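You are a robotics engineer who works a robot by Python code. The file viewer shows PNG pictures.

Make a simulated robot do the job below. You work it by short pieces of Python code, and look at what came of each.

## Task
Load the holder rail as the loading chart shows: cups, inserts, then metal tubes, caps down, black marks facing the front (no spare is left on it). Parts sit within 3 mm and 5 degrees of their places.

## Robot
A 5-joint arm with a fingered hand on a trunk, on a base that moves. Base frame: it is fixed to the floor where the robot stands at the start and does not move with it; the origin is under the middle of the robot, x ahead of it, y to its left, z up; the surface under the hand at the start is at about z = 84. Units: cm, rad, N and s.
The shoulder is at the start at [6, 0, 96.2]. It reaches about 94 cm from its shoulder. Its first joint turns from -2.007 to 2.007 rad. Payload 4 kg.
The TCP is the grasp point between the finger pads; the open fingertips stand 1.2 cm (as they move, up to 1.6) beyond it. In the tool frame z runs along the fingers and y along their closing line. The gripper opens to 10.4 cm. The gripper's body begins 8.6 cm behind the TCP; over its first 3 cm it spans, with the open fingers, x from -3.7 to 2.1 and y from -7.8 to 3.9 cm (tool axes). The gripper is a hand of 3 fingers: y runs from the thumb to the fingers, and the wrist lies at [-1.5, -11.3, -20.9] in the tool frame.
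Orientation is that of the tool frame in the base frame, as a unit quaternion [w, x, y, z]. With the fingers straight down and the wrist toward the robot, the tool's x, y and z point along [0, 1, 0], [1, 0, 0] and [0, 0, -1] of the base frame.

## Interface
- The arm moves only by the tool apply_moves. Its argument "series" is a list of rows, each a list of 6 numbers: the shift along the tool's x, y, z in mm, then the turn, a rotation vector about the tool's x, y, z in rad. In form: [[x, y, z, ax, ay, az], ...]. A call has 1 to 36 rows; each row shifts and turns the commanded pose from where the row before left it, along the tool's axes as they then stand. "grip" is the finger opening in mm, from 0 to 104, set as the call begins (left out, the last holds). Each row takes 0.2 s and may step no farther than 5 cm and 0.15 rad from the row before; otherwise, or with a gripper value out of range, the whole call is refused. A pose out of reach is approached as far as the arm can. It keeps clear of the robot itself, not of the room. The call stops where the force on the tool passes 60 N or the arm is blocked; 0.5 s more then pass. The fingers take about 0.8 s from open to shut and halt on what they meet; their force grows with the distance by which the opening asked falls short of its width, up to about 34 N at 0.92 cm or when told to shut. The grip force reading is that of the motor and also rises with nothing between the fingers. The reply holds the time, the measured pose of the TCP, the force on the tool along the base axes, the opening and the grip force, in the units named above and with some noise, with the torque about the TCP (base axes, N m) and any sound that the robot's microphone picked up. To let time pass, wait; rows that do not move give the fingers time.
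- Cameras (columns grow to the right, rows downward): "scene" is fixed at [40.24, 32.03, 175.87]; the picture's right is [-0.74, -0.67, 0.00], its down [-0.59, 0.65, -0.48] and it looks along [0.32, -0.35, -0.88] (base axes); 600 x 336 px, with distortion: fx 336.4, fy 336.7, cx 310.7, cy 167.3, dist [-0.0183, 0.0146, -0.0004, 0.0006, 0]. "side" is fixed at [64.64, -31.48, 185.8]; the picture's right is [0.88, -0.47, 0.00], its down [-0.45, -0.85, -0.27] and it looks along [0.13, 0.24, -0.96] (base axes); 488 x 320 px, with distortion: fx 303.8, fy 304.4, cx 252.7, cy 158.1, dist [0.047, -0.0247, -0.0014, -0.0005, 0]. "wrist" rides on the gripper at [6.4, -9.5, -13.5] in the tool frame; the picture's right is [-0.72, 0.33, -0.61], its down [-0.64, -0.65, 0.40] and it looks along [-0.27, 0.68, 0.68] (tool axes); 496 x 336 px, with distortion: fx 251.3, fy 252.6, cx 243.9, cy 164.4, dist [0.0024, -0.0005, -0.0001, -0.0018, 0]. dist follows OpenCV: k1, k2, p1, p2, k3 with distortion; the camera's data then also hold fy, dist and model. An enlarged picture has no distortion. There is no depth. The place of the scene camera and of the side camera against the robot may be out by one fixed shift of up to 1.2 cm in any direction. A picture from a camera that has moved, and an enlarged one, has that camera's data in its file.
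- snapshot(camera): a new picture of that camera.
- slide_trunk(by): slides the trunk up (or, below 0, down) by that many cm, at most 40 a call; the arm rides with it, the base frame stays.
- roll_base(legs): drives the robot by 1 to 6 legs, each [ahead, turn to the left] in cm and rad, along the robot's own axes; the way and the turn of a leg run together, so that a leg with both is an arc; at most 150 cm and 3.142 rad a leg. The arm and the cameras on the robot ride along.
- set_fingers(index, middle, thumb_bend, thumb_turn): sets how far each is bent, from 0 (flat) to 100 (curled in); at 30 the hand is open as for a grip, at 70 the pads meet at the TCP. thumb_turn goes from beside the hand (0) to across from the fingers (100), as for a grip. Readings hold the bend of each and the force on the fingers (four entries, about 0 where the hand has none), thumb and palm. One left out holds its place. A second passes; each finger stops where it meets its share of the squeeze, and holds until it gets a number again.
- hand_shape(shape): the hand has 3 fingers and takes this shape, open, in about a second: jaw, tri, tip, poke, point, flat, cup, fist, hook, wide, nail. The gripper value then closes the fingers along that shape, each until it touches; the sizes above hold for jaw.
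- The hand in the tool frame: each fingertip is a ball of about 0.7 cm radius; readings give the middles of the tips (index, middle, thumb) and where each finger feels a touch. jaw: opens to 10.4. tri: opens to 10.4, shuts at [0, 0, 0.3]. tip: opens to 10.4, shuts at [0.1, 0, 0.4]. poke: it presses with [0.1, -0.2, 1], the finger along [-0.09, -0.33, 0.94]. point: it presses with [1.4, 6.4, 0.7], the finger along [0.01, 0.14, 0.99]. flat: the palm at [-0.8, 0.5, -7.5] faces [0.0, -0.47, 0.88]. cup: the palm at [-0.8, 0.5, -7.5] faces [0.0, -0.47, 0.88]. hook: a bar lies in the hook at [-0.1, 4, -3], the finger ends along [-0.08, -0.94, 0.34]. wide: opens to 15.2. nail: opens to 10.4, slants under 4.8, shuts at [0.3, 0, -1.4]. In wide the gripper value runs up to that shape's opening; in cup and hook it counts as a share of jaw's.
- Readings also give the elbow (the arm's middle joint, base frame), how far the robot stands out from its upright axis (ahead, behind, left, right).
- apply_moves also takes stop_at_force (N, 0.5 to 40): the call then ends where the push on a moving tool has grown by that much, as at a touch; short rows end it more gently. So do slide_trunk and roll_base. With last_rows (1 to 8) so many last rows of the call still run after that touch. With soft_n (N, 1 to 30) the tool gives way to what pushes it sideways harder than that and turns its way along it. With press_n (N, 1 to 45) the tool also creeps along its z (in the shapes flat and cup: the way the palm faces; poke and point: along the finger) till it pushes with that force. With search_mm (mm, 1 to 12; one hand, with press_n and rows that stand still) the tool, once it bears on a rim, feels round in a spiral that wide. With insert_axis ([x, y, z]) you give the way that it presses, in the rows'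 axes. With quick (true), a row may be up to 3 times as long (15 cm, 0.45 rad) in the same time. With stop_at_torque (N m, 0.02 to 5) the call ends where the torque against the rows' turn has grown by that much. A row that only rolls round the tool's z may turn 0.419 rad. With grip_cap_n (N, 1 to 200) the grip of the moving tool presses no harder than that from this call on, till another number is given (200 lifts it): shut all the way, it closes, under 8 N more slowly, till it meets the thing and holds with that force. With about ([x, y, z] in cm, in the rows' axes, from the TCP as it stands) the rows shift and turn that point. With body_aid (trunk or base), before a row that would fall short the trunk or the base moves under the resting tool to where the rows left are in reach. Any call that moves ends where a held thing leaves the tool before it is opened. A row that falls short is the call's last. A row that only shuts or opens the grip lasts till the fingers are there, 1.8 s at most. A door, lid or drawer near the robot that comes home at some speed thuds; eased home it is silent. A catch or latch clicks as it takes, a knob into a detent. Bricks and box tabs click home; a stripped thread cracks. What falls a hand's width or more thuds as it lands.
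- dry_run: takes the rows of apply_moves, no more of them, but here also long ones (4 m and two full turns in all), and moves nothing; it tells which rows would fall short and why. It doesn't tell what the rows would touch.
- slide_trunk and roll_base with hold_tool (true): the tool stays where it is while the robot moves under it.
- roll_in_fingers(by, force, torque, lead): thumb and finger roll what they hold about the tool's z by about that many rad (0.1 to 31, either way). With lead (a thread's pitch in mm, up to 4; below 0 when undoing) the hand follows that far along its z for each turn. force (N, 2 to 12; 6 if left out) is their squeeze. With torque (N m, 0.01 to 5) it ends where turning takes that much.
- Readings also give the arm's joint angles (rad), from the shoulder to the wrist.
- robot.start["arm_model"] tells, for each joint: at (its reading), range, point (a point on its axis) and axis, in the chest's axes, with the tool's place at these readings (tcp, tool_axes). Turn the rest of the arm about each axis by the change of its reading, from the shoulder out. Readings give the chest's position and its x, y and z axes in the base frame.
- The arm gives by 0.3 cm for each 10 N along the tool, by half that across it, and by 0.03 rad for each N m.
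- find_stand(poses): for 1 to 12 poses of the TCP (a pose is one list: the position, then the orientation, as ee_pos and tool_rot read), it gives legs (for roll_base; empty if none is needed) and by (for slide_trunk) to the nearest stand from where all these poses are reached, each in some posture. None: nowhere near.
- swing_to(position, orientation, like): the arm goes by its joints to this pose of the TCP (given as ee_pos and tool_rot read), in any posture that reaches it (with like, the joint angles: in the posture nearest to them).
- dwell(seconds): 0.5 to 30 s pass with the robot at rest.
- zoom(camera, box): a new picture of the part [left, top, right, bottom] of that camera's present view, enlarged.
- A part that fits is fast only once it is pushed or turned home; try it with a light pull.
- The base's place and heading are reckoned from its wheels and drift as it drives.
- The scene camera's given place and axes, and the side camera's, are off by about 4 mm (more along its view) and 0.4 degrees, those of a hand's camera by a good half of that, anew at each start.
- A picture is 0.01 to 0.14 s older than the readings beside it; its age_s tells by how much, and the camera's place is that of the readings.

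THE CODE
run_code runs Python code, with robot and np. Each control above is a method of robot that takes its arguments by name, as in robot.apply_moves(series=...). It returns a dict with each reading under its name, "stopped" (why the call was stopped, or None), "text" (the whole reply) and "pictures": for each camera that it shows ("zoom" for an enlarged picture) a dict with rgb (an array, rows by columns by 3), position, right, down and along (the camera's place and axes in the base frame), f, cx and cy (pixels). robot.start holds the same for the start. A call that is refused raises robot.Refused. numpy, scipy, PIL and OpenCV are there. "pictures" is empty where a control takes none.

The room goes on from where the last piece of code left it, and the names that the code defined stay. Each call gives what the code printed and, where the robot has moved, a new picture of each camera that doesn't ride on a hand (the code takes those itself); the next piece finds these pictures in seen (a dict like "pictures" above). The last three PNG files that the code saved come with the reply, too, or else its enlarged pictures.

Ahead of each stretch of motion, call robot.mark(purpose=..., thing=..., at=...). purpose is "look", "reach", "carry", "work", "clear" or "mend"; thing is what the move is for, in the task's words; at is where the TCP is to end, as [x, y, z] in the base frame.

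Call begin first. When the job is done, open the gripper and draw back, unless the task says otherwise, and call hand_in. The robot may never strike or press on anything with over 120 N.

Request:
begin()

```text
The code runs in /workdir/runs/start0.
clock: 0.0
ee_pos: [56.47, 0.41, 101.93]
tool_rot: [0.004, 0.709, 0.705, -0.004]
contact_force: [0.9, 0.2, -0.9]
ft_torque: [0.01, 0.02, 0.0]
grip_width: 10.35
grip_force: 0.0
shape: jaw
bend: [30.0, 30.0, 30.0, 97.0]
finger forces: [0.1, 0.1, 0.0, 0.1, 0.0, 0.1]
fingertips: [[0.61, 5.75, 0.19], [-1.04, 5.91, 0.39], [0.01, -5.91, 0.19]]
joint angles: [0.019, 0.012, 0.0, 1.866, 0.0, 0.616, -0.016]
elbow: [10.14, -0.04, 130.07]
trunk travel left (down, up): [-47.5, 51.5]
robot x, y, heading: [-0.12, -0.02, 0.0]
stands out: [64.0, 28.6, 32.6, 32.6]
chest position: [0.03, -0.05, 96.19]
chest axes: [[1.0, 0.0, 0.0], [0.0, 1.0, -0.0001], [0.0, 0.0001, 1.0]]
at 0 s; pictures: scene, side
```

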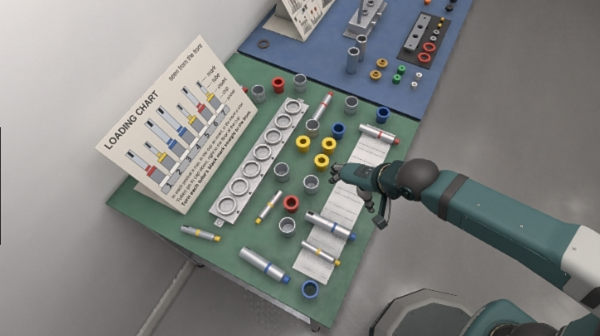

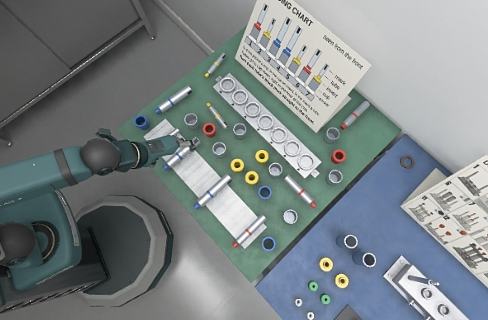

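```python
from PIL import Image
import cv2, os
print(robot.start.keys())
print(robot.start['arm_model'])
for k,v in robot.start['pictures'].items():
    print(k,{a:(b if a!='rgb' else b.shape) for a,b in v.items()})
def save(p,name,scale=1):
    im=Image.fromarray(p['rgb'] if isinstance(p,dict) else p)
    if scale!=1: im=im.resize((int(im.width*scale),int(im.height*scale)),Image.LANCZOS)
    im.save(name)
z1=robot.zoom(camera='scene',box=[90,25,270,220])
print(z1['text'])
p=z1['pictures']['zoom']; print({a:(b if a!='rgb' else b.shape) for a,b in p.items()})
save(p,'a.png')
z2=robot.zoom(camera='side',box=[230,0,380,135])
save(z2['pictures']['zoom'],'b.png')
```

```text
dict_keys(['stopped', 'text', 'clock', 'ee_pos', 'tool_rot', 'contact_force', 'ft_torque', 'grip_width', 'grip_force', 'shape', 'bend', 'finger forces', 'fingertips', 'joint angles', 'elbow', 'trunk travel left (down, up)', 'robot x, y, heading', 'stands out', 'chest position', 'chest axes', 'pictures', 'arm_model'])
{'at': [0.01937, 0.01257, 0.0, 1.86663, 0.0, 0.61662, -0.01588], 'range': [[-1.95477, 1.95477], [-0.31416, 2.70526], [0.0, 0.0], [0.03491, 2.56563], [0.0, 0.0], [-2.00713, 2.00713], [-3.00197, 3.00197]], 'point': [[6.0, -0.01, -9.99], [6.0, -0.01, 0.01], [6.13, -0.01, 10.19], [10.16, -0.09, 33.89], [22.11, -0.32, 34.01], [45.08, -0.77, 26.69], [49.29, -0.85, 21.1]], 'axis': [[0.0, 0.0001, -1.0], [0.0194, 0.9998, 0.0001], [0.0, 0.0, 0.0], [0.0194, 0.9998, 0.0001], [0.0, 0.0, 0.0], [0.0194, 0.9998, 0.0001], [0.6017, -0.0116, -0.7987]], 'slides': [False, False, False, False, False, False, False], 'tcp': [56.43, 0.47, 5.75], 'tool_axes': [[0.0067, 0.9999, -0.0095], [1.0, -0.0067, -0.0001], [-0.0002, -0.0095, -1.0]]}
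scene {'position': array([ 40.24,  32.03, 175.87]), 'right': array([-0.7386, -0.6741,  0.    ]), 'down': array([-0.5929,  0.6496, -0.4759]), 'along': array([ 0.3208, -0.3515, -0.8795]), 'f': 336.4, 'cx': 310.7, 'cy': 167.3, 'fy': 336.7, 'dist': array([-0.0183,  0.0146, -0.0004,  0.0006,  0.    ]), 'model': 'radial', 'age_s': 0.1, 'rgb': (336, 600, 3)}
wrist {'position': array([ 47.16,   7.35, 115.47]), 'right': array([ 0.3219, -0.7154,  0.6202]), 'down': array([-0.6567, -0.6406, -0.398 ]), 'along': array([ 0.682 , -0.2791, -0.6759]), 'f': 251.3, 'cx': 243.9, 'cy': 164.4, 'fy': 252.6, 'dist': array([ 0.0024, -0.0005, -0.0001, -0.0018,  0.    ]), 'model': 'radial', 'age_s': 0.045, 'rgb': (336, 496, 3)}
side {'position': array([ 64.64, -31.48, 185.8 ]), 'right': array([ 0.8817, -0.4718,  0.    ]), 'down': array([-0.4547, -0.8498, -0.2667]), 'along': array([ 0.1258,  0.2351, -0.9638]), 'f': 303.8, 'cx': 252.7, 'cy': 158.1, 'fy': 304.4, 'dist': array([ 0.047 , -0.0247, -0.0014, -0.0005,  0.    ]), 'model': 'radial', 'age_s': 0.068, 'rgb': (320, 488, 3)}
1.69 times; it has an f, cx and cy of its own
{'position': array([ 40.24,  32.03, 175.87]), 'right': array([-0.7386, -0.6741,  0.    ]), 'down': array([-0.5929,  0.6496, -0.4759]), 'along': array([ 0.3208, -0.3515, -0.8795]), 'f': 569.6, 'cx': 522.5, 'cy': 242.0, 'age_s': 0.1, 'rgb': (332, 600, 3)}
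at 0 s; pictures: a.png, b.png
```

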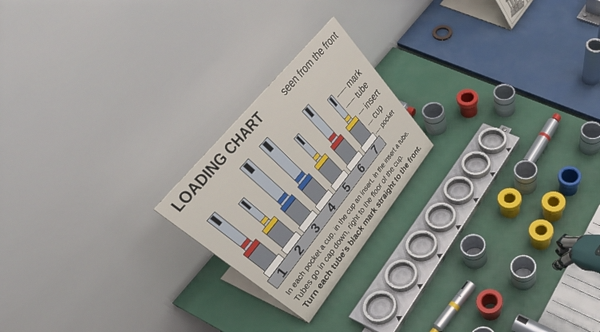

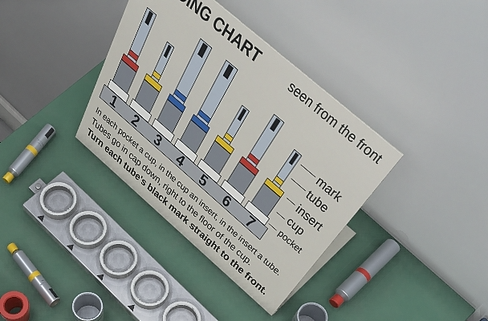

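```python
def Z(cam,box):
    return robot.zoom(camera=cam,box=box)['pictures']['zoom']
def tile(cam,boxes,cols):
    ps=[Z(cam,b) for b in boxes]
    h=max(p['rgb'].shape[0] for p in ps); w=max(p['rgb'].shape[1] for p in ps)
    rows=(len(ps)+cols-1)//cols
    im=np.zeros((h*rows,w*cols,3),np.uint8)
    for i,p in enumerate(ps):
        r=p['rgb']; im[(i//cols)*h:(i//cols)*h+r.shape[0],(i%cols)*w:(i%cols)*w+r.shape[1]]=r
    return im,ps
def mosaic(cam,box,mag=5):
    # undistorted, rectified mosaic at mag magnification
    base=robot.start['pictures'][cam]
    H,W=base['rgb'].shape[:2]
    tw,th=W/mag,H/mag
    l,t,r,b=box
    f=base['f']*mag
    cx=(base['cx']-l)*mag; cy=(base['cy']-t)*mag
    out=np.zeros((int((b-t)*mag),int((r-l)*mag),3),np.uint8)
    nx=int(np.ceil((r-l)/(tw*0.85))); ny=int(np.ceil((b-t)/(th*0.85)))
    last=None
    for j in range(ny):
        for i in range(nx):
            x0=l+(r-l-tw)*i/max(nx-1,1); y0=t+(b-t-th)*j/max(ny-1,1)
            x0=min(max(x0,0),W-tw); y0=min(max(y0,0),H-th)
            p=Z(cam,[x0,y0,x0+tw,y0+th]); last=p
            s=f/p['f']
            M=np.array([[s,0,cx-s*p['cx']],[0,s,cy-s*p['cy']]])
            w=cv2.warpAffine(p['rgb'],M,(out.shape[1],out.shape[0]),flags=cv2.INTER_CUBIC)
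            m=np.zeros(p['rgb'].shape[:2],np.uint8); m[2:-2,2:-2]=1
            m=cv2.warpAffine(m,M,(out.shape[1],out.shape[0]),flags=cv2.INTER_NEAREST)
            out[m>0]=w[m>0]
    d={k:last[k] for k in ['position','right','down','along']}
    d.update(f=f,cx=cx,cy=cy,rgb=out)
    return d
mS=mosaic('scene',[90,25,410,330],5)
mD=mosaic('side',[110,0,410,290],5)
print(mS['rgb'].shape,mD['rgb'].shape)
save(mS,'a.png'); save(mD,'b.png')
save(robot.start['pictures']['wrist'],'c.png',2)
```

```text
(1525, 1600, 3) (1450, 1500, 3)
at 0 s; pictures: a.png, b.png, c.png
```

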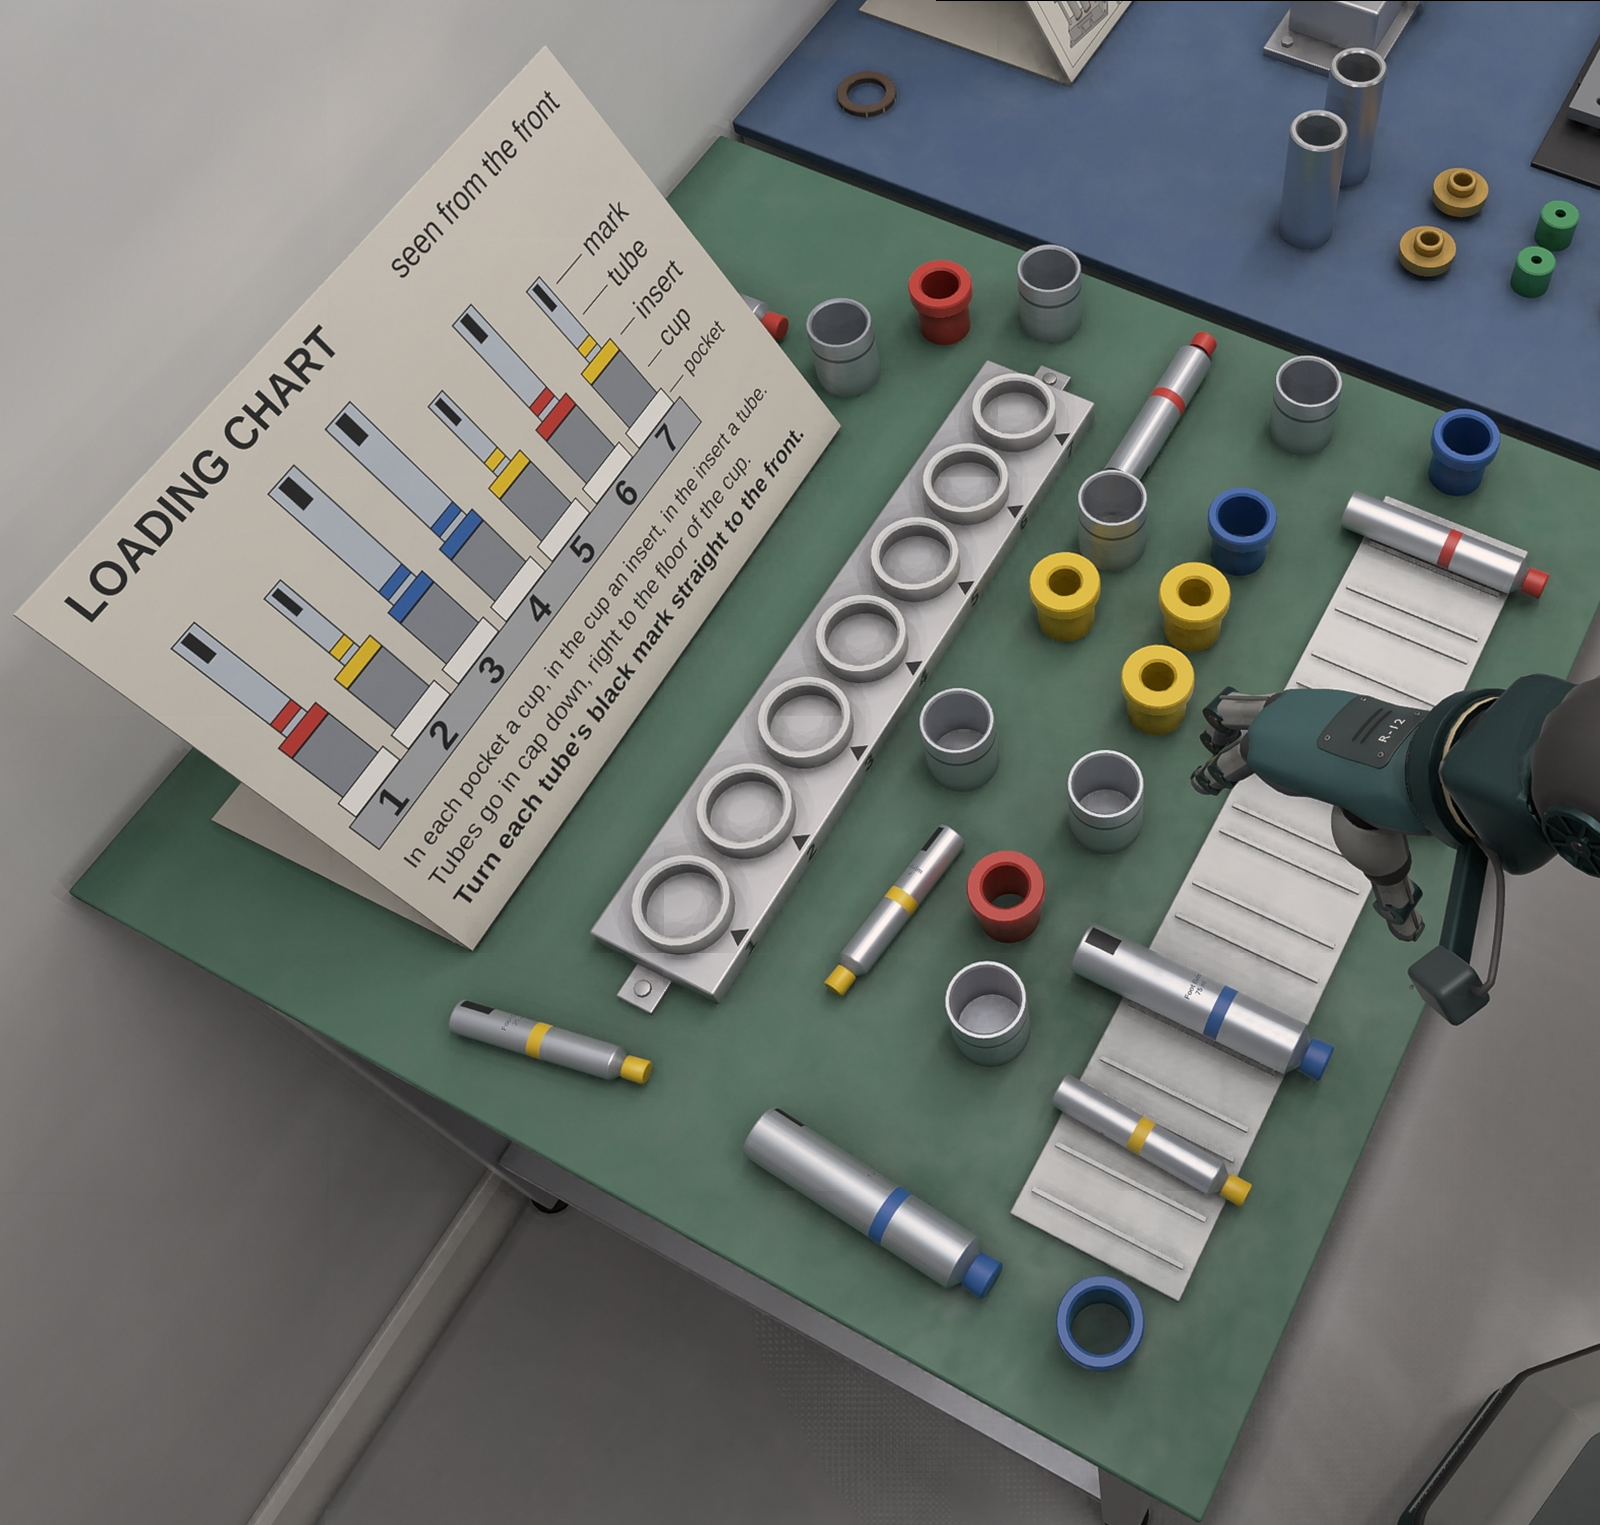

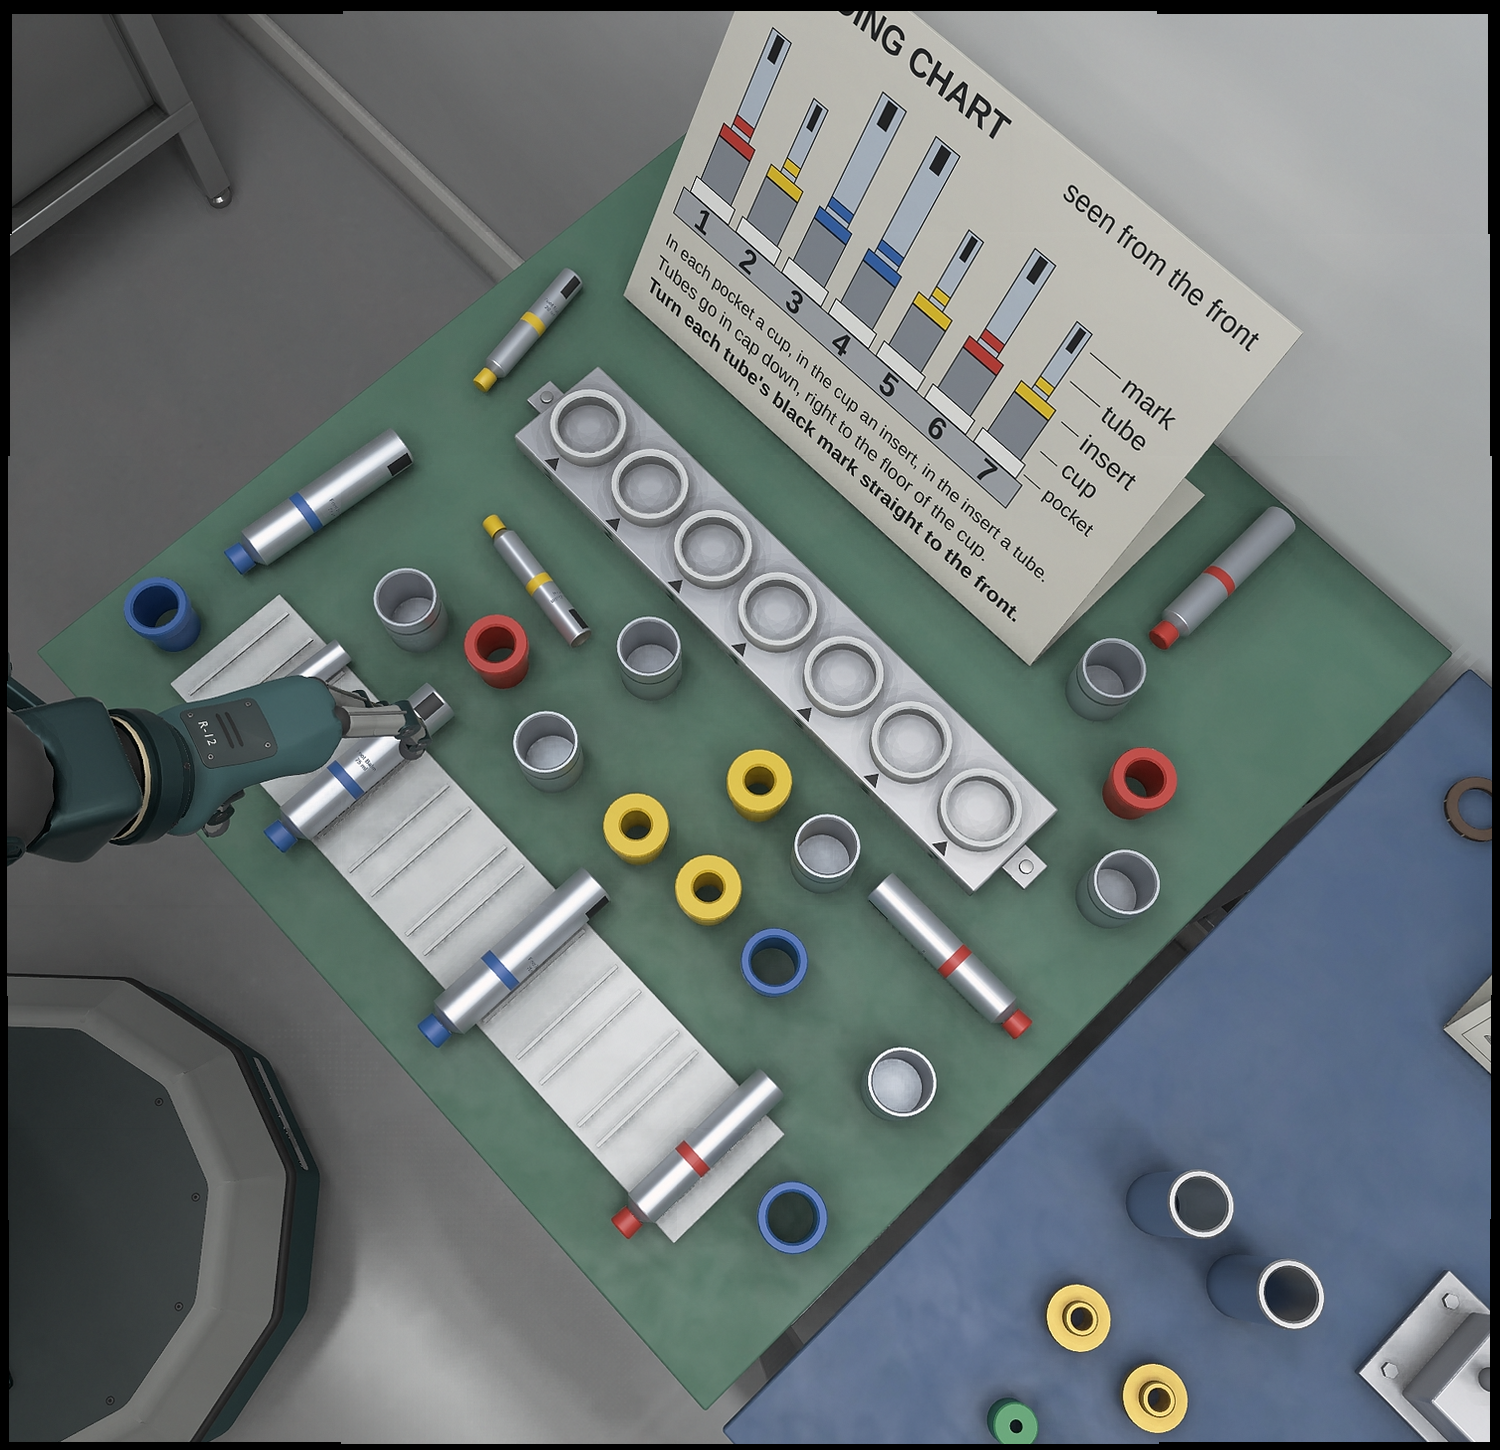

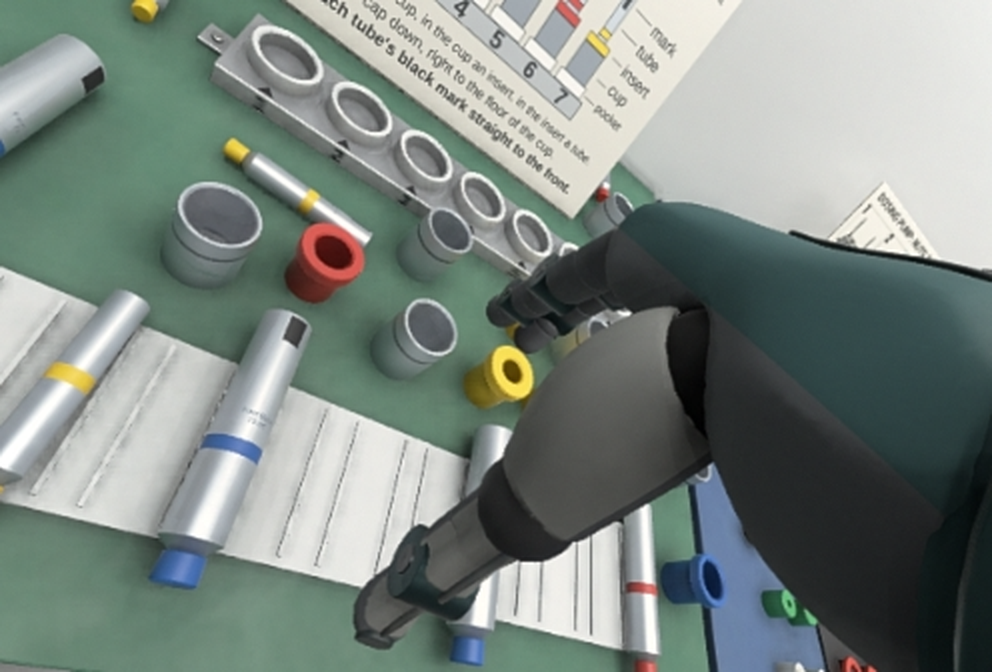

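```python
import time
from scipy.spatial.transform import Rotation as Rot
from scipy.optimize import least_squares
np.set_printoptions(precision=3,suppress=True,linewidth=160)
def Rc(p):
    M=np.array([p['right'],p['down'],p['along']],float)
    U,_,Vt=np.linalg.svd(M); return U@Vt
def ray(p,uv):
    d=Rc(p).T@np.array([(uv[0]-p['cx'])/p['f'],(uv[1]-p['cy'])/p.get('fy',p['f']),1.0])
    return np.array(p['position'],float),d/np.linalg.norm(d)
def proj(p,X):
    X=np.asarray(X,float); c=(X-p['position'])@Rc(p).T
    x=c[...,0]/c[...,2]; y=c[...,1]/c[...,2]
    if 'dist' in p:
        k1,k2,p1,p2,k3=p['dist']; r2=x*x+y*y; g=1+k1*r2+k2*r2**2+k3*r2**3
        x,y=x*g+2*p1*x*y+p2*(r2+2*x*x), y*g+p1*(r2+2*y*y)+2*p2*x*y
    return np.stack([p['f']*x+p['cx'],p.get('fy',p['f'])*y+p['cy']],-1)
def tri(obs):
    A=np.zeros((3,3));b=np.zeros(3);rs=[]
    for p,uv in obs:
        o,d=ray(p,uv);M=np.eye(3)-np.outer(d,d);A+=M;b+=M@o;rs.append((o,M))
    X=np.linalg.solve(A,b)
    return X,max(np.linalg.norm(M@(X-o)) for o,M in rs)
def onz(p,uv,z):
    o,d=ray(p,uv);return o+d*(z-o[2])/d[2]
C={'p1':((683,903),(588,426)),'p2':((744,810),(650,487)),'p3':((803,721),(712,548)),'p4':((860,637),(777,611)),'p5':((914,558),(843,675)),'p6':((965,483),(910,741)),'p7':((1014,411),(980,809)),
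'cA':((986,1001),(405,600)),'cB':((956,722),(649,648)),'cC':((1105,787),(546,742)),'cD':((1112,500),(826,845)),'cE':((1308,384),(902,1080)),'cF':((839,326),(1114,668)),'cG':((1049,271),(1126,880)),
'r1':((1006,885),(496,645)),'r2':((940,285),(1143,778)),'y1':((1065,582),(759,780)),'y2':((1158,675),(636,824)),'y3':((1194,592),(708,886)),'b1':((1242,517),(774,961)),'b2':((1465,437),(792,1218)),'b3':((1100,1322),(156,608)),
'tabFL':((1200,1521),(38,651)),'tabBR':((722,137),(1451,654)),'screwL':((643,988),(546,397)),'screwR':((1049,378),(1026,866)),
'chartBL':((472,948),(624,296)),'chartBR':((840,427),(1031,664)),'chartTR':((545,45),(1302,332)),
'railFL':((716,986),(515,436)),'railBL':((592,934),(598,367)),'railBR':((988,361),(1056,810)),'railFR':((1094,403),(975,890)),
'trayFL':((1180,1301),(171,684)),'trayBL':((1011,1213),(280,595)),
'Y1cap':((637,1069),(484,379)),'Y1band':((536,1040),(533,323)),'Y2cap':((840,980),(494,526)),'Y2band':((902,900),(539,583)),
'B1cap':((983,1275),(240,558)),'B1band':((889,1215),(306,511)),'B2cap':((1316,1060),(281,835)),'B2band':((1220,1012),(346,779)),
'R1cap':((1204,345),(1017,1023)),'R1band':((1169,400),(955,961)),'R2cap':((1535,582),(627,1222)),'R2band':((1450,549),(692,1159)),'R3cap':((775,326),(1163,635))}
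P0={}
for k,(a,b) in C.items():
    X,e=tri([(mS,a),(mD,b)]);P0[k]=X;print(k,X,round(e,2))
```

```text
p1 [82.553 21.554 85.869] 0.09
p2 [84.391 15.201 85.68 ] 0.02
p3 [86.091  8.816 85.832] 0.02
p4 [87.846  2.383 85.846] 0.0
p5 [89.569 -4.005 85.881] 0.02
p6 [ 91.265 -10.383  85.923] 0.01
p7 [ 93.011 -16.827  85.946] 0.02
cA [64.986 14.458 88.062] 0.06
cB [78.251  3.359 88.096] 0.03
cC [68.943  0.608 88.119] 0.11
cD [ 82.073 -14.529  88.434] 0.06
cE [ 78.797 -30.114  88.51 ] 0.09
cF [105.563 -12.906  88.074] 0.04
cG [ 98.221 -25.846  88.44 ] 0.06
r1 [69.086  8.709 87.538] 0.08
r2 [103.336 -20.373  87.648] 0.02
y1 [80.43  -8.362 87.653] 0.07
y2 [71.716 -7.21  87.782] 0.09
y3 [ 73.981 -13.167  87.748] 0.07
b1 [ 75.449 -19.552  87.638] 0.05
b2 [ 68.713 -34.172  87.74 ] 0.03
b3 [49.382 22.448 87.257] 0.13
tabFL [39.876 25.621 83.105] 0.23
tabBR [129.733 -22.455  82.972] 0.02
screwL [81.237 26.283 83.824] 0.1
screwR [ 94.239 -21.515  84.17 ] 0.01
chartBL [90.454 31.356 83.626] 0.04
chartBR [102.315  -9.028  83.621] 0.09
chartTR [116.805  -4.835 109.728] 0.08
railFL [77.543 23.547 85.508] 0.09
railBL [85.613 26.217 84.608] 0.15
railBR [ 97.824 -19.214  85.11 ] 0.0
railFR [ 89.997 -21.43   85.123] 0.07
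trayFL [47.446 18.494 83.67 ] 0.22
trayBL [57.087 21.171 83.527] 0.16
Y1cap [77.723 29.602 84.197] 0.12
Y1band [83.191 32.311 84.   ] 0.04
Y2cap [73.132 18.428 84.235] 0.11
Y2band [73.955 12.704 84.555] 0.16
B1cap [55.777 24.579 84.657] 0.17
B1band [61.544 25.73  84.685] 0.12
B2cap [50.118  4.111 85.247] 0.19
B2band [55.733  5.607 85.376] 0.14
R1cap [ 87.877 -30.431  84.983] 0.09
R1band [ 86.312 -24.962  85.288] 0.07
R2cap [ 59.346 -29.539  85.462] 0.13
R2band [ 64.859 -28.027  85.327] 0.08
R3cap [111.539 -11.725  84.451] 0.01
at 0 s; pictures: none, as the robot has not moved
```

```python
a=mosaic('scene',[0,0,600,336],2.6); b=mosaic('side',[0,0,488,320],3)
save(a,'a.png');save(b,'b.png')
import inspect
print([m for m in dir(robot) if not m.startswith('_')])
```

```text
['Refused', 'start']
at 0 s; pictures: a.png, b.png
```

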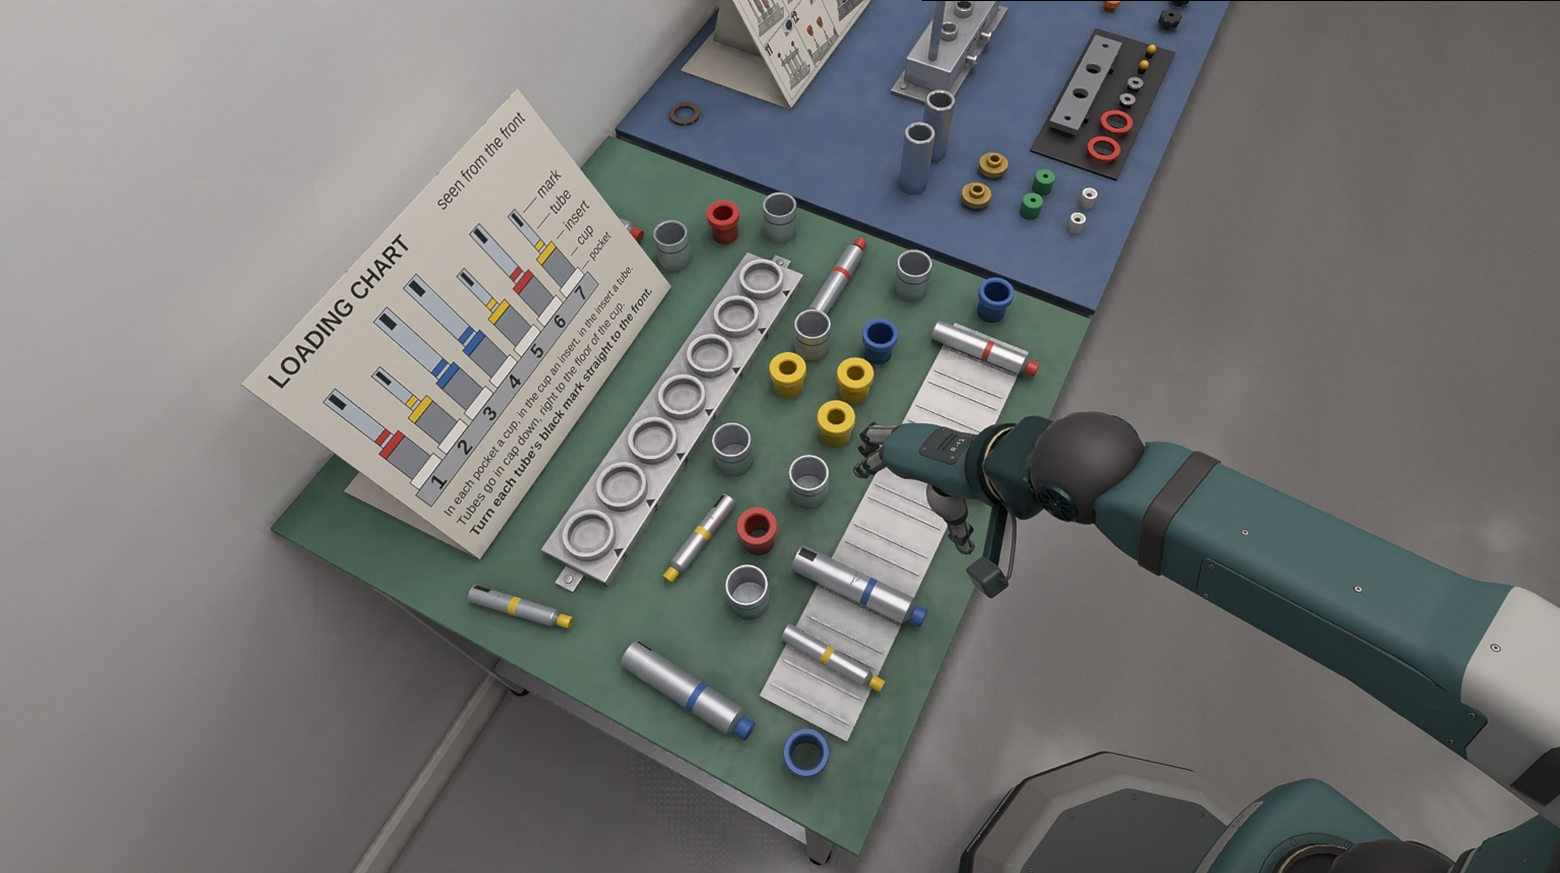

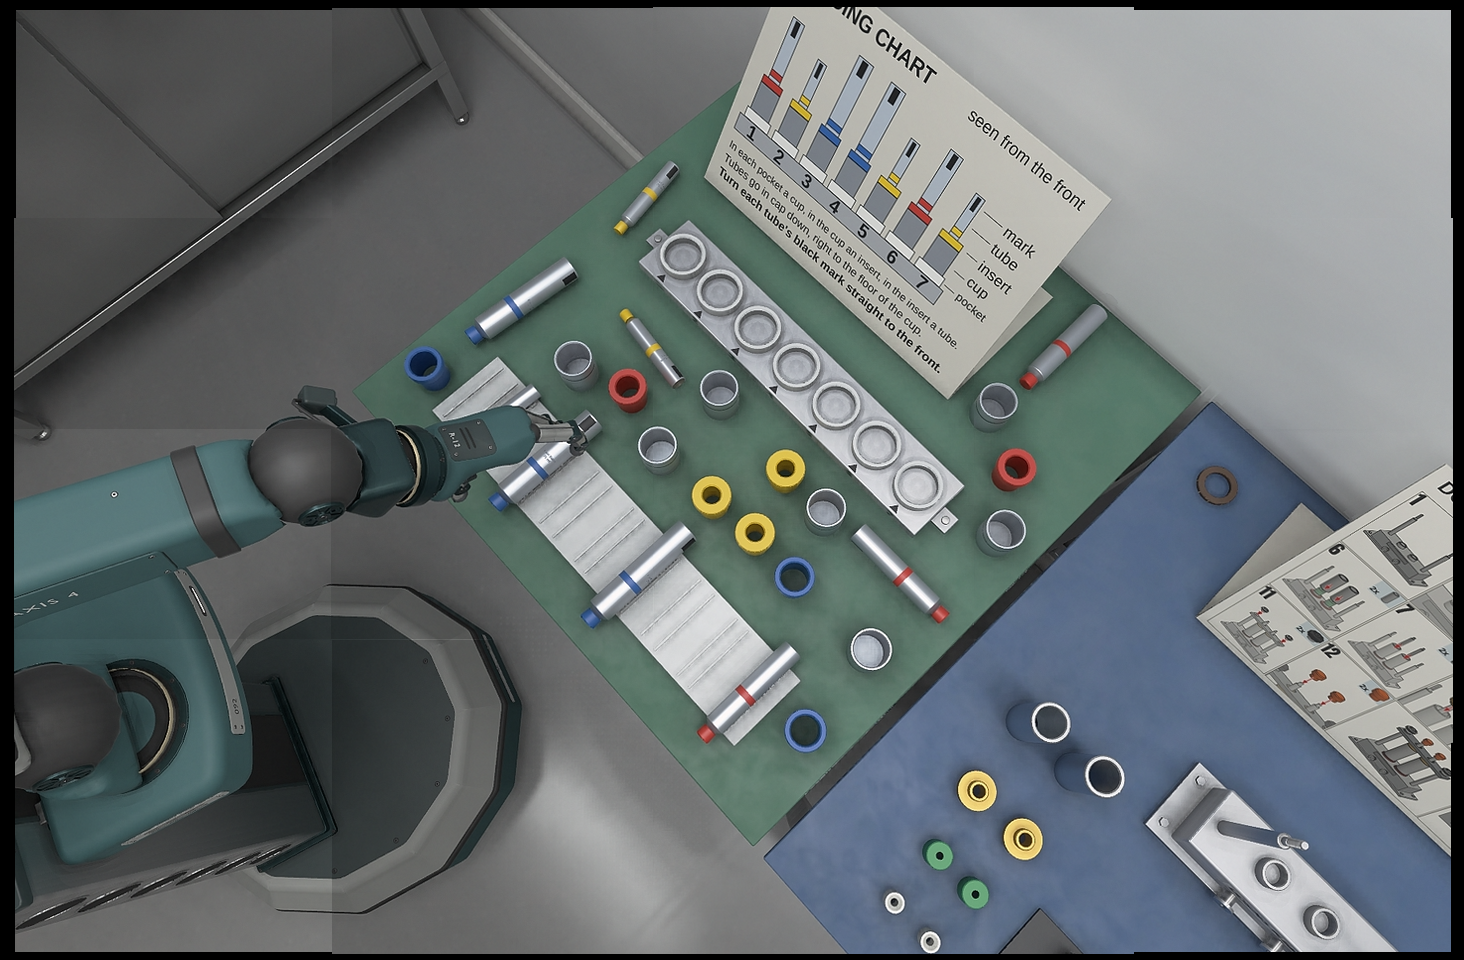

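```python
A0,B0=a,b
for nm,uv,zs in [('basefront',(521,715),(5,10,20,30)),('baseL',(400,586),(5,10,20,30)),('baseL2',(330,585),(5,10,20,30)),('baseR',(365,912),(5,10,20,30)),('basefr2',(513,790),(5,20)),('basefl2',(487,633),(5,20)),('platF',(252,770),(70,80,85)),('platFL',(205,575),(70,80,85)),('platR',(65,862),(70,80,85))]:
    print(nm,[onz(B0,uv,z) for z in zs])
for nm,uv,zs in [('wheel',(820,858),(0,5,10)),('wheelB',(522,690),(0,5)),('baseF',(962,862),(10,20,30)),('baseF2',(1012,790),(10,20,30)),('baseF3',(1105,752),(10,20,30)),('plat',(1310,780),(70,80,85))]:
    print(nm,[onz(A0,uv,z) for z in zs])
def topview(p,z,x0,x1,y0,y1,res=15):
    xs=np.arange(x1,x0,-1/res); ys=np.arange(y1,y0,-1/res)
    X,Y=np.meshgrid(xs,ys,indexing='ij')
    uv=proj(p,np.stack([X,Y,np.full_like(X,z)],-1)).astype(np.float32)
    return cv2.remap(p['rgb'],uv[...,0],uv[...,1],cv2.INTER_LINEAR)
tv=topview(mD,85,35,130,-50,50,14).copy()
for x in range(40,130,10):
    cv2.line(tv,(0,int((130-x)*14)),(1400,int((130-x)*14)),(255,255,255),1);cv2.putText(tv,str(x),(2,int((130-x)*14)),0,0.6,(255,255,0),2)
for y in range(-40,50,10):
    cv2.line(tv,(int((50-y)*14),0),(int((50-y)*14),1400),(255,255,255),1);cv2.putText(tv,str(y),(int((50-y)*14),20),0,0.6,(255,255,0),2)
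save(tv,'a.png')
save(Z('scene',[250,270,400,336]),'b.png',2)
```

```text
basefront [array([25.542, -8.154,  5.   ]), array([26.623, -8.799, 10.   ]), array([ 28.786, -10.089,  20.   ]), array([ 30.948, -11.379,  30.   ])]
baseL [array([14.499, 25.918,  5.   ]), array([15.886, 24.331, 10.   ]), array([18.659, 21.156, 20.   ]), array([21.432, 17.981, 30.   ])]
baseL2 [array([ 2.284, 32.681,  5.   ]), array([ 4.009, 30.906, 10.   ]), array([ 7.458, 27.358, 20.   ]), array([10.906, 23.809, 30.   ])]
baseR [array([-13.66 , -26.429,   5.   ]), array([-11.494, -26.569,  10.   ]), array([ -7.164, -26.848,  20.   ]), array([ -2.833, -27.127,  30.   ])]
basefr2 [array([ 18.624, -19.9  ,   5.   ]), array([ 22.441, -20.861,  20.   ])]
basefl2 [array([26.048,  9.234,  5.   ]), array([29.25 ,  5.856, 20.   ])]
platF [array([ 8.264, -7.07 , 70.   ]), array([13.133, -9.178, 80.   ]), array([ 15.567, -10.232,  85.   ])]
platFL [array([11.067, 18.366, 70.   ]), array([15.694, 14.062, 80.   ]), array([18.007, 11.909, 85.   ])]
platR [array([-14.708,  -6.495,  70.   ]), array([-7.856, -8.653, 80.   ]), array([-4.43 , -9.732, 85.   ])]
wheel [array([44.007, 24.627,  0.   ]), array([43.9  , 24.838,  5.   ]), array([43.793, 25.048, 10.   ])]
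wheelB [array([107.479,  42.081,   0.   ]), array([105.568,  41.796,   5.   ])]
baseF [array([25.492,  9.177, 10.   ]), array([26.381, 10.555, 20.   ]), array([27.27 , 11.933, 30.   ])]
baseF2 [array([25.971, -5.886, 10.   ]), array([26.831, -3.6  , 20.   ]), array([27.691, -1.314, 30.   ])]
baseF3 [array([ 17.369, -22.383,  10.   ]), array([ 18.748, -19.102,  20.   ]), array([ 20.127, -15.822,  30.   ])]
plat [array([  6.794, -15.815,  70.   ]), array([  9.953, -11.296,  80.   ]), array([11.533, -9.037, 85.   ])]
at 0 s; pictures: a.png, b.png
```

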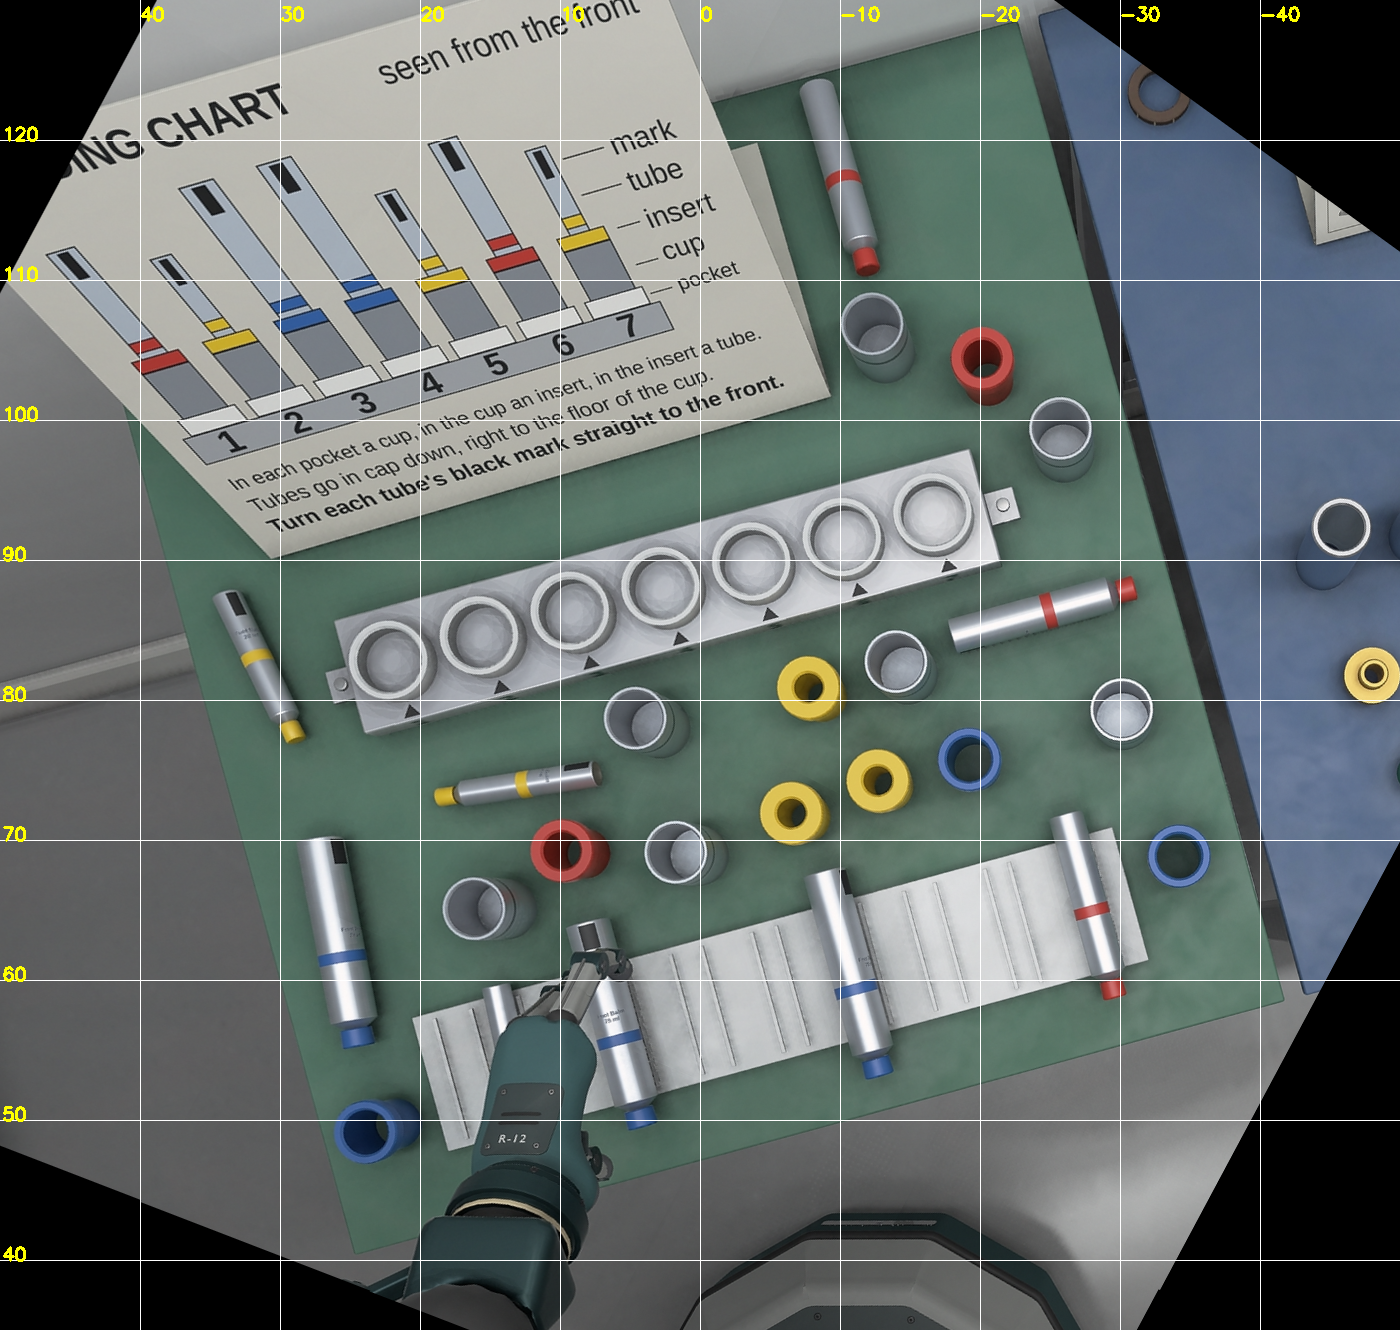

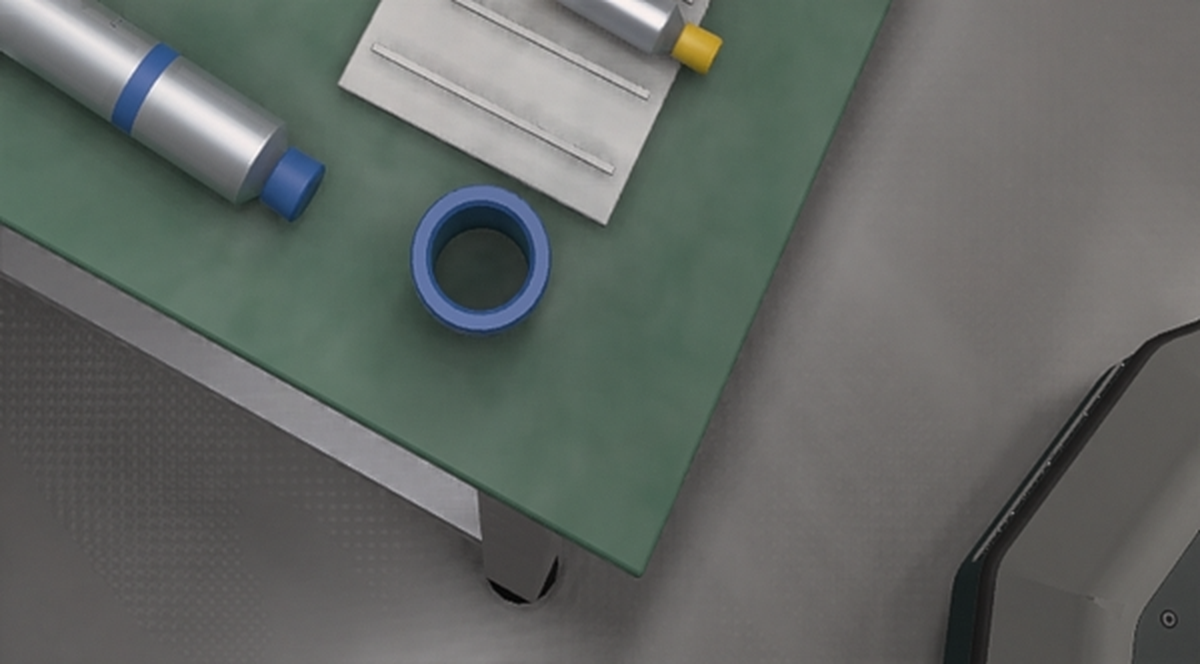

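```python
AM=robot.start['arm_model']
JI=[0,1,3,5,6]
q_at=np.array([AM['at'][i] for i in JI]); q_rng=np.array([AM['range'][i] for i in JI])
def Rq(q): return Rot.from_quat([q[1],q[2],q[3],q[0]]).as_matrix()
def qR(R):
    q=Rot.from_matrix(R).as_quat(); return [float(q[3]),float(q[0]),float(q[1]),float(q[2])]
def rv(v): return Rot.from_rotvec(v).as_matrix()
_pts=np.array([AM['point'][i] for i in JI]); _ax=np.array([AM['axis'][i] for i in JI]); _ax/=np.linalg.norm(_ax,axis=1)[:,None]
_T=np.array(AM['tool_axes']).T; U,_,Vt=np.linalg.svd(_T); _T=U@Vt; _tcp=np.array(AM['tcp'])
def fk(q,full=False):
    R=np.eye(3);t=np.zeros(3);js=[]
    for i in range(5):
        js.append(R@_pts[i]+t)
        Ri=rv(_ax[i]*(q[i]-q_at[i])); t=R@(_pts[i]-Ri@_pts[i])+t; R=R@Ri
    return (R@_tcp+t,R@_T,js) if full else (R@_tcp+t,R@_T)
p,R,js=fk(np.zeros(5),True);print(p,R,np.array(js))
a_tool=_T.T@_ax[4]; w_tool=_T.T@(_pts[3]-_tcp); print(a_tool,w_tool,_T.T@(_pts[4]-_tcp))
s=robot.snapshot(camera='wrist');print(s.keys(),s['text'])
print(robot.dry_run(series=[[0,0,0,0,0,0.3]])['text'])
print(robot.dry_run(series=[[0,0,0,*(a_tool*1.0)]])['text'])
print(robot.dry_run(series=[[0,290,0,0,0,0]])['text'])
print(robot.dry_run(series=[[0,400,100,0,0,0]]))
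im,_=tile('side',[[195,150,276,203],[265,140,346,193],[170,100,251,153],[270,170,351,223]],2);save(im,'a.png',1.6)
im,_=tile('scene',[[260,170,360,226],[200,170,300,226],[240,230,340,286],[290,90,390,146]],2);save(im,'b.png',1.4)
```

```text
[ 9.528  1.496 92.942] [[ 0.    -0.799  0.602]
 [ 1.    -0.    -0.   ]
 [ 0.     0.602  0.799]] [[ 6.    -0.01  -9.99 ]
 [ 6.    -0.01   0.01 ]
 [ 9.734 -0.009 33.94 ]
 [ 5.993 -0.016 69.404]
 [ 5.994 -0.016 76.402]]
[0.    0.602 0.799] [ -1.515 -11.344 -20.925] [ -1.514  -7.133 -15.335]
dict_keys(['stopped', 'text', 'taken', 'pictures']) taken
would fall short: row 1 (row 1: the arm can't take that pose from this posture; short by 0.2 cm and 0.279 rad; no clear posture reaches the last pose from here; it does with the tool turned by [0.244, -0.471, 0.0] rad about the base axes; with body_aid the robot looks for a place from which the rows are in reach)
fingertips at the last pose, as now bent (base frame): [[62.1, -0.7, 101.7], [61.7, -2.4, 101.6], [50.8, 2.3, 101.7]]
every row is in reach
fingertips at the last pose, as now bent (base frame): [[61.0, -3.0, 100.7], [59.9, -3.9, 99.8], [52.3, 4.6, 103.0]]
would fall short: row 1 (row 1: the arm is stretched; short by 3.7 cm and 0.0 rad; the last pose is in reach with the trunk moved by 15.0 cm; with body_aid the robot looks for a place from which the rows are in reach)
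fingertips at the last pose, as now bent (base frame): [[91.2, 0.8, 101.6], [91.3, -0.9, 101.6], [79.5, 0.3, 101.7]]
{'stopped': None, 'text': 'would fall short: row 1 (row 1: the arm is stretched; short by 12.5 cm and 0.0 rad; no clear posture reaches the last pose from here; it does with the base 20.0 cm ahead and 0.0 to the left; with body_aid the robot looks for a place from which the rows are in reach)\nfingertips at the last pose, as now bent (base frame): [[102.2, 0.7, 91.6], [102.3, -1.0, 91.5], [90.5, 0.1, 91.7]]', 'would fall short': 'row 1 (row 1: the arm is stretched; short by 12.5 cm and 0.0 rad; no clear posture reaches the last pose from here; it does with the base 20.0 cm ahead and 0.0 to the left; with body_aid the robot looks for a place from which the rows are in reach)', 'fingertips at the last pose, as now bent (base frame)': [[102.2, 0.7, 91.6], [102.3, -1.0, 91.5], [90.5, 0.1, 91.7]], 'pictures': {}}
at 0 s; pictures: scene, side, a.png, b.png
```

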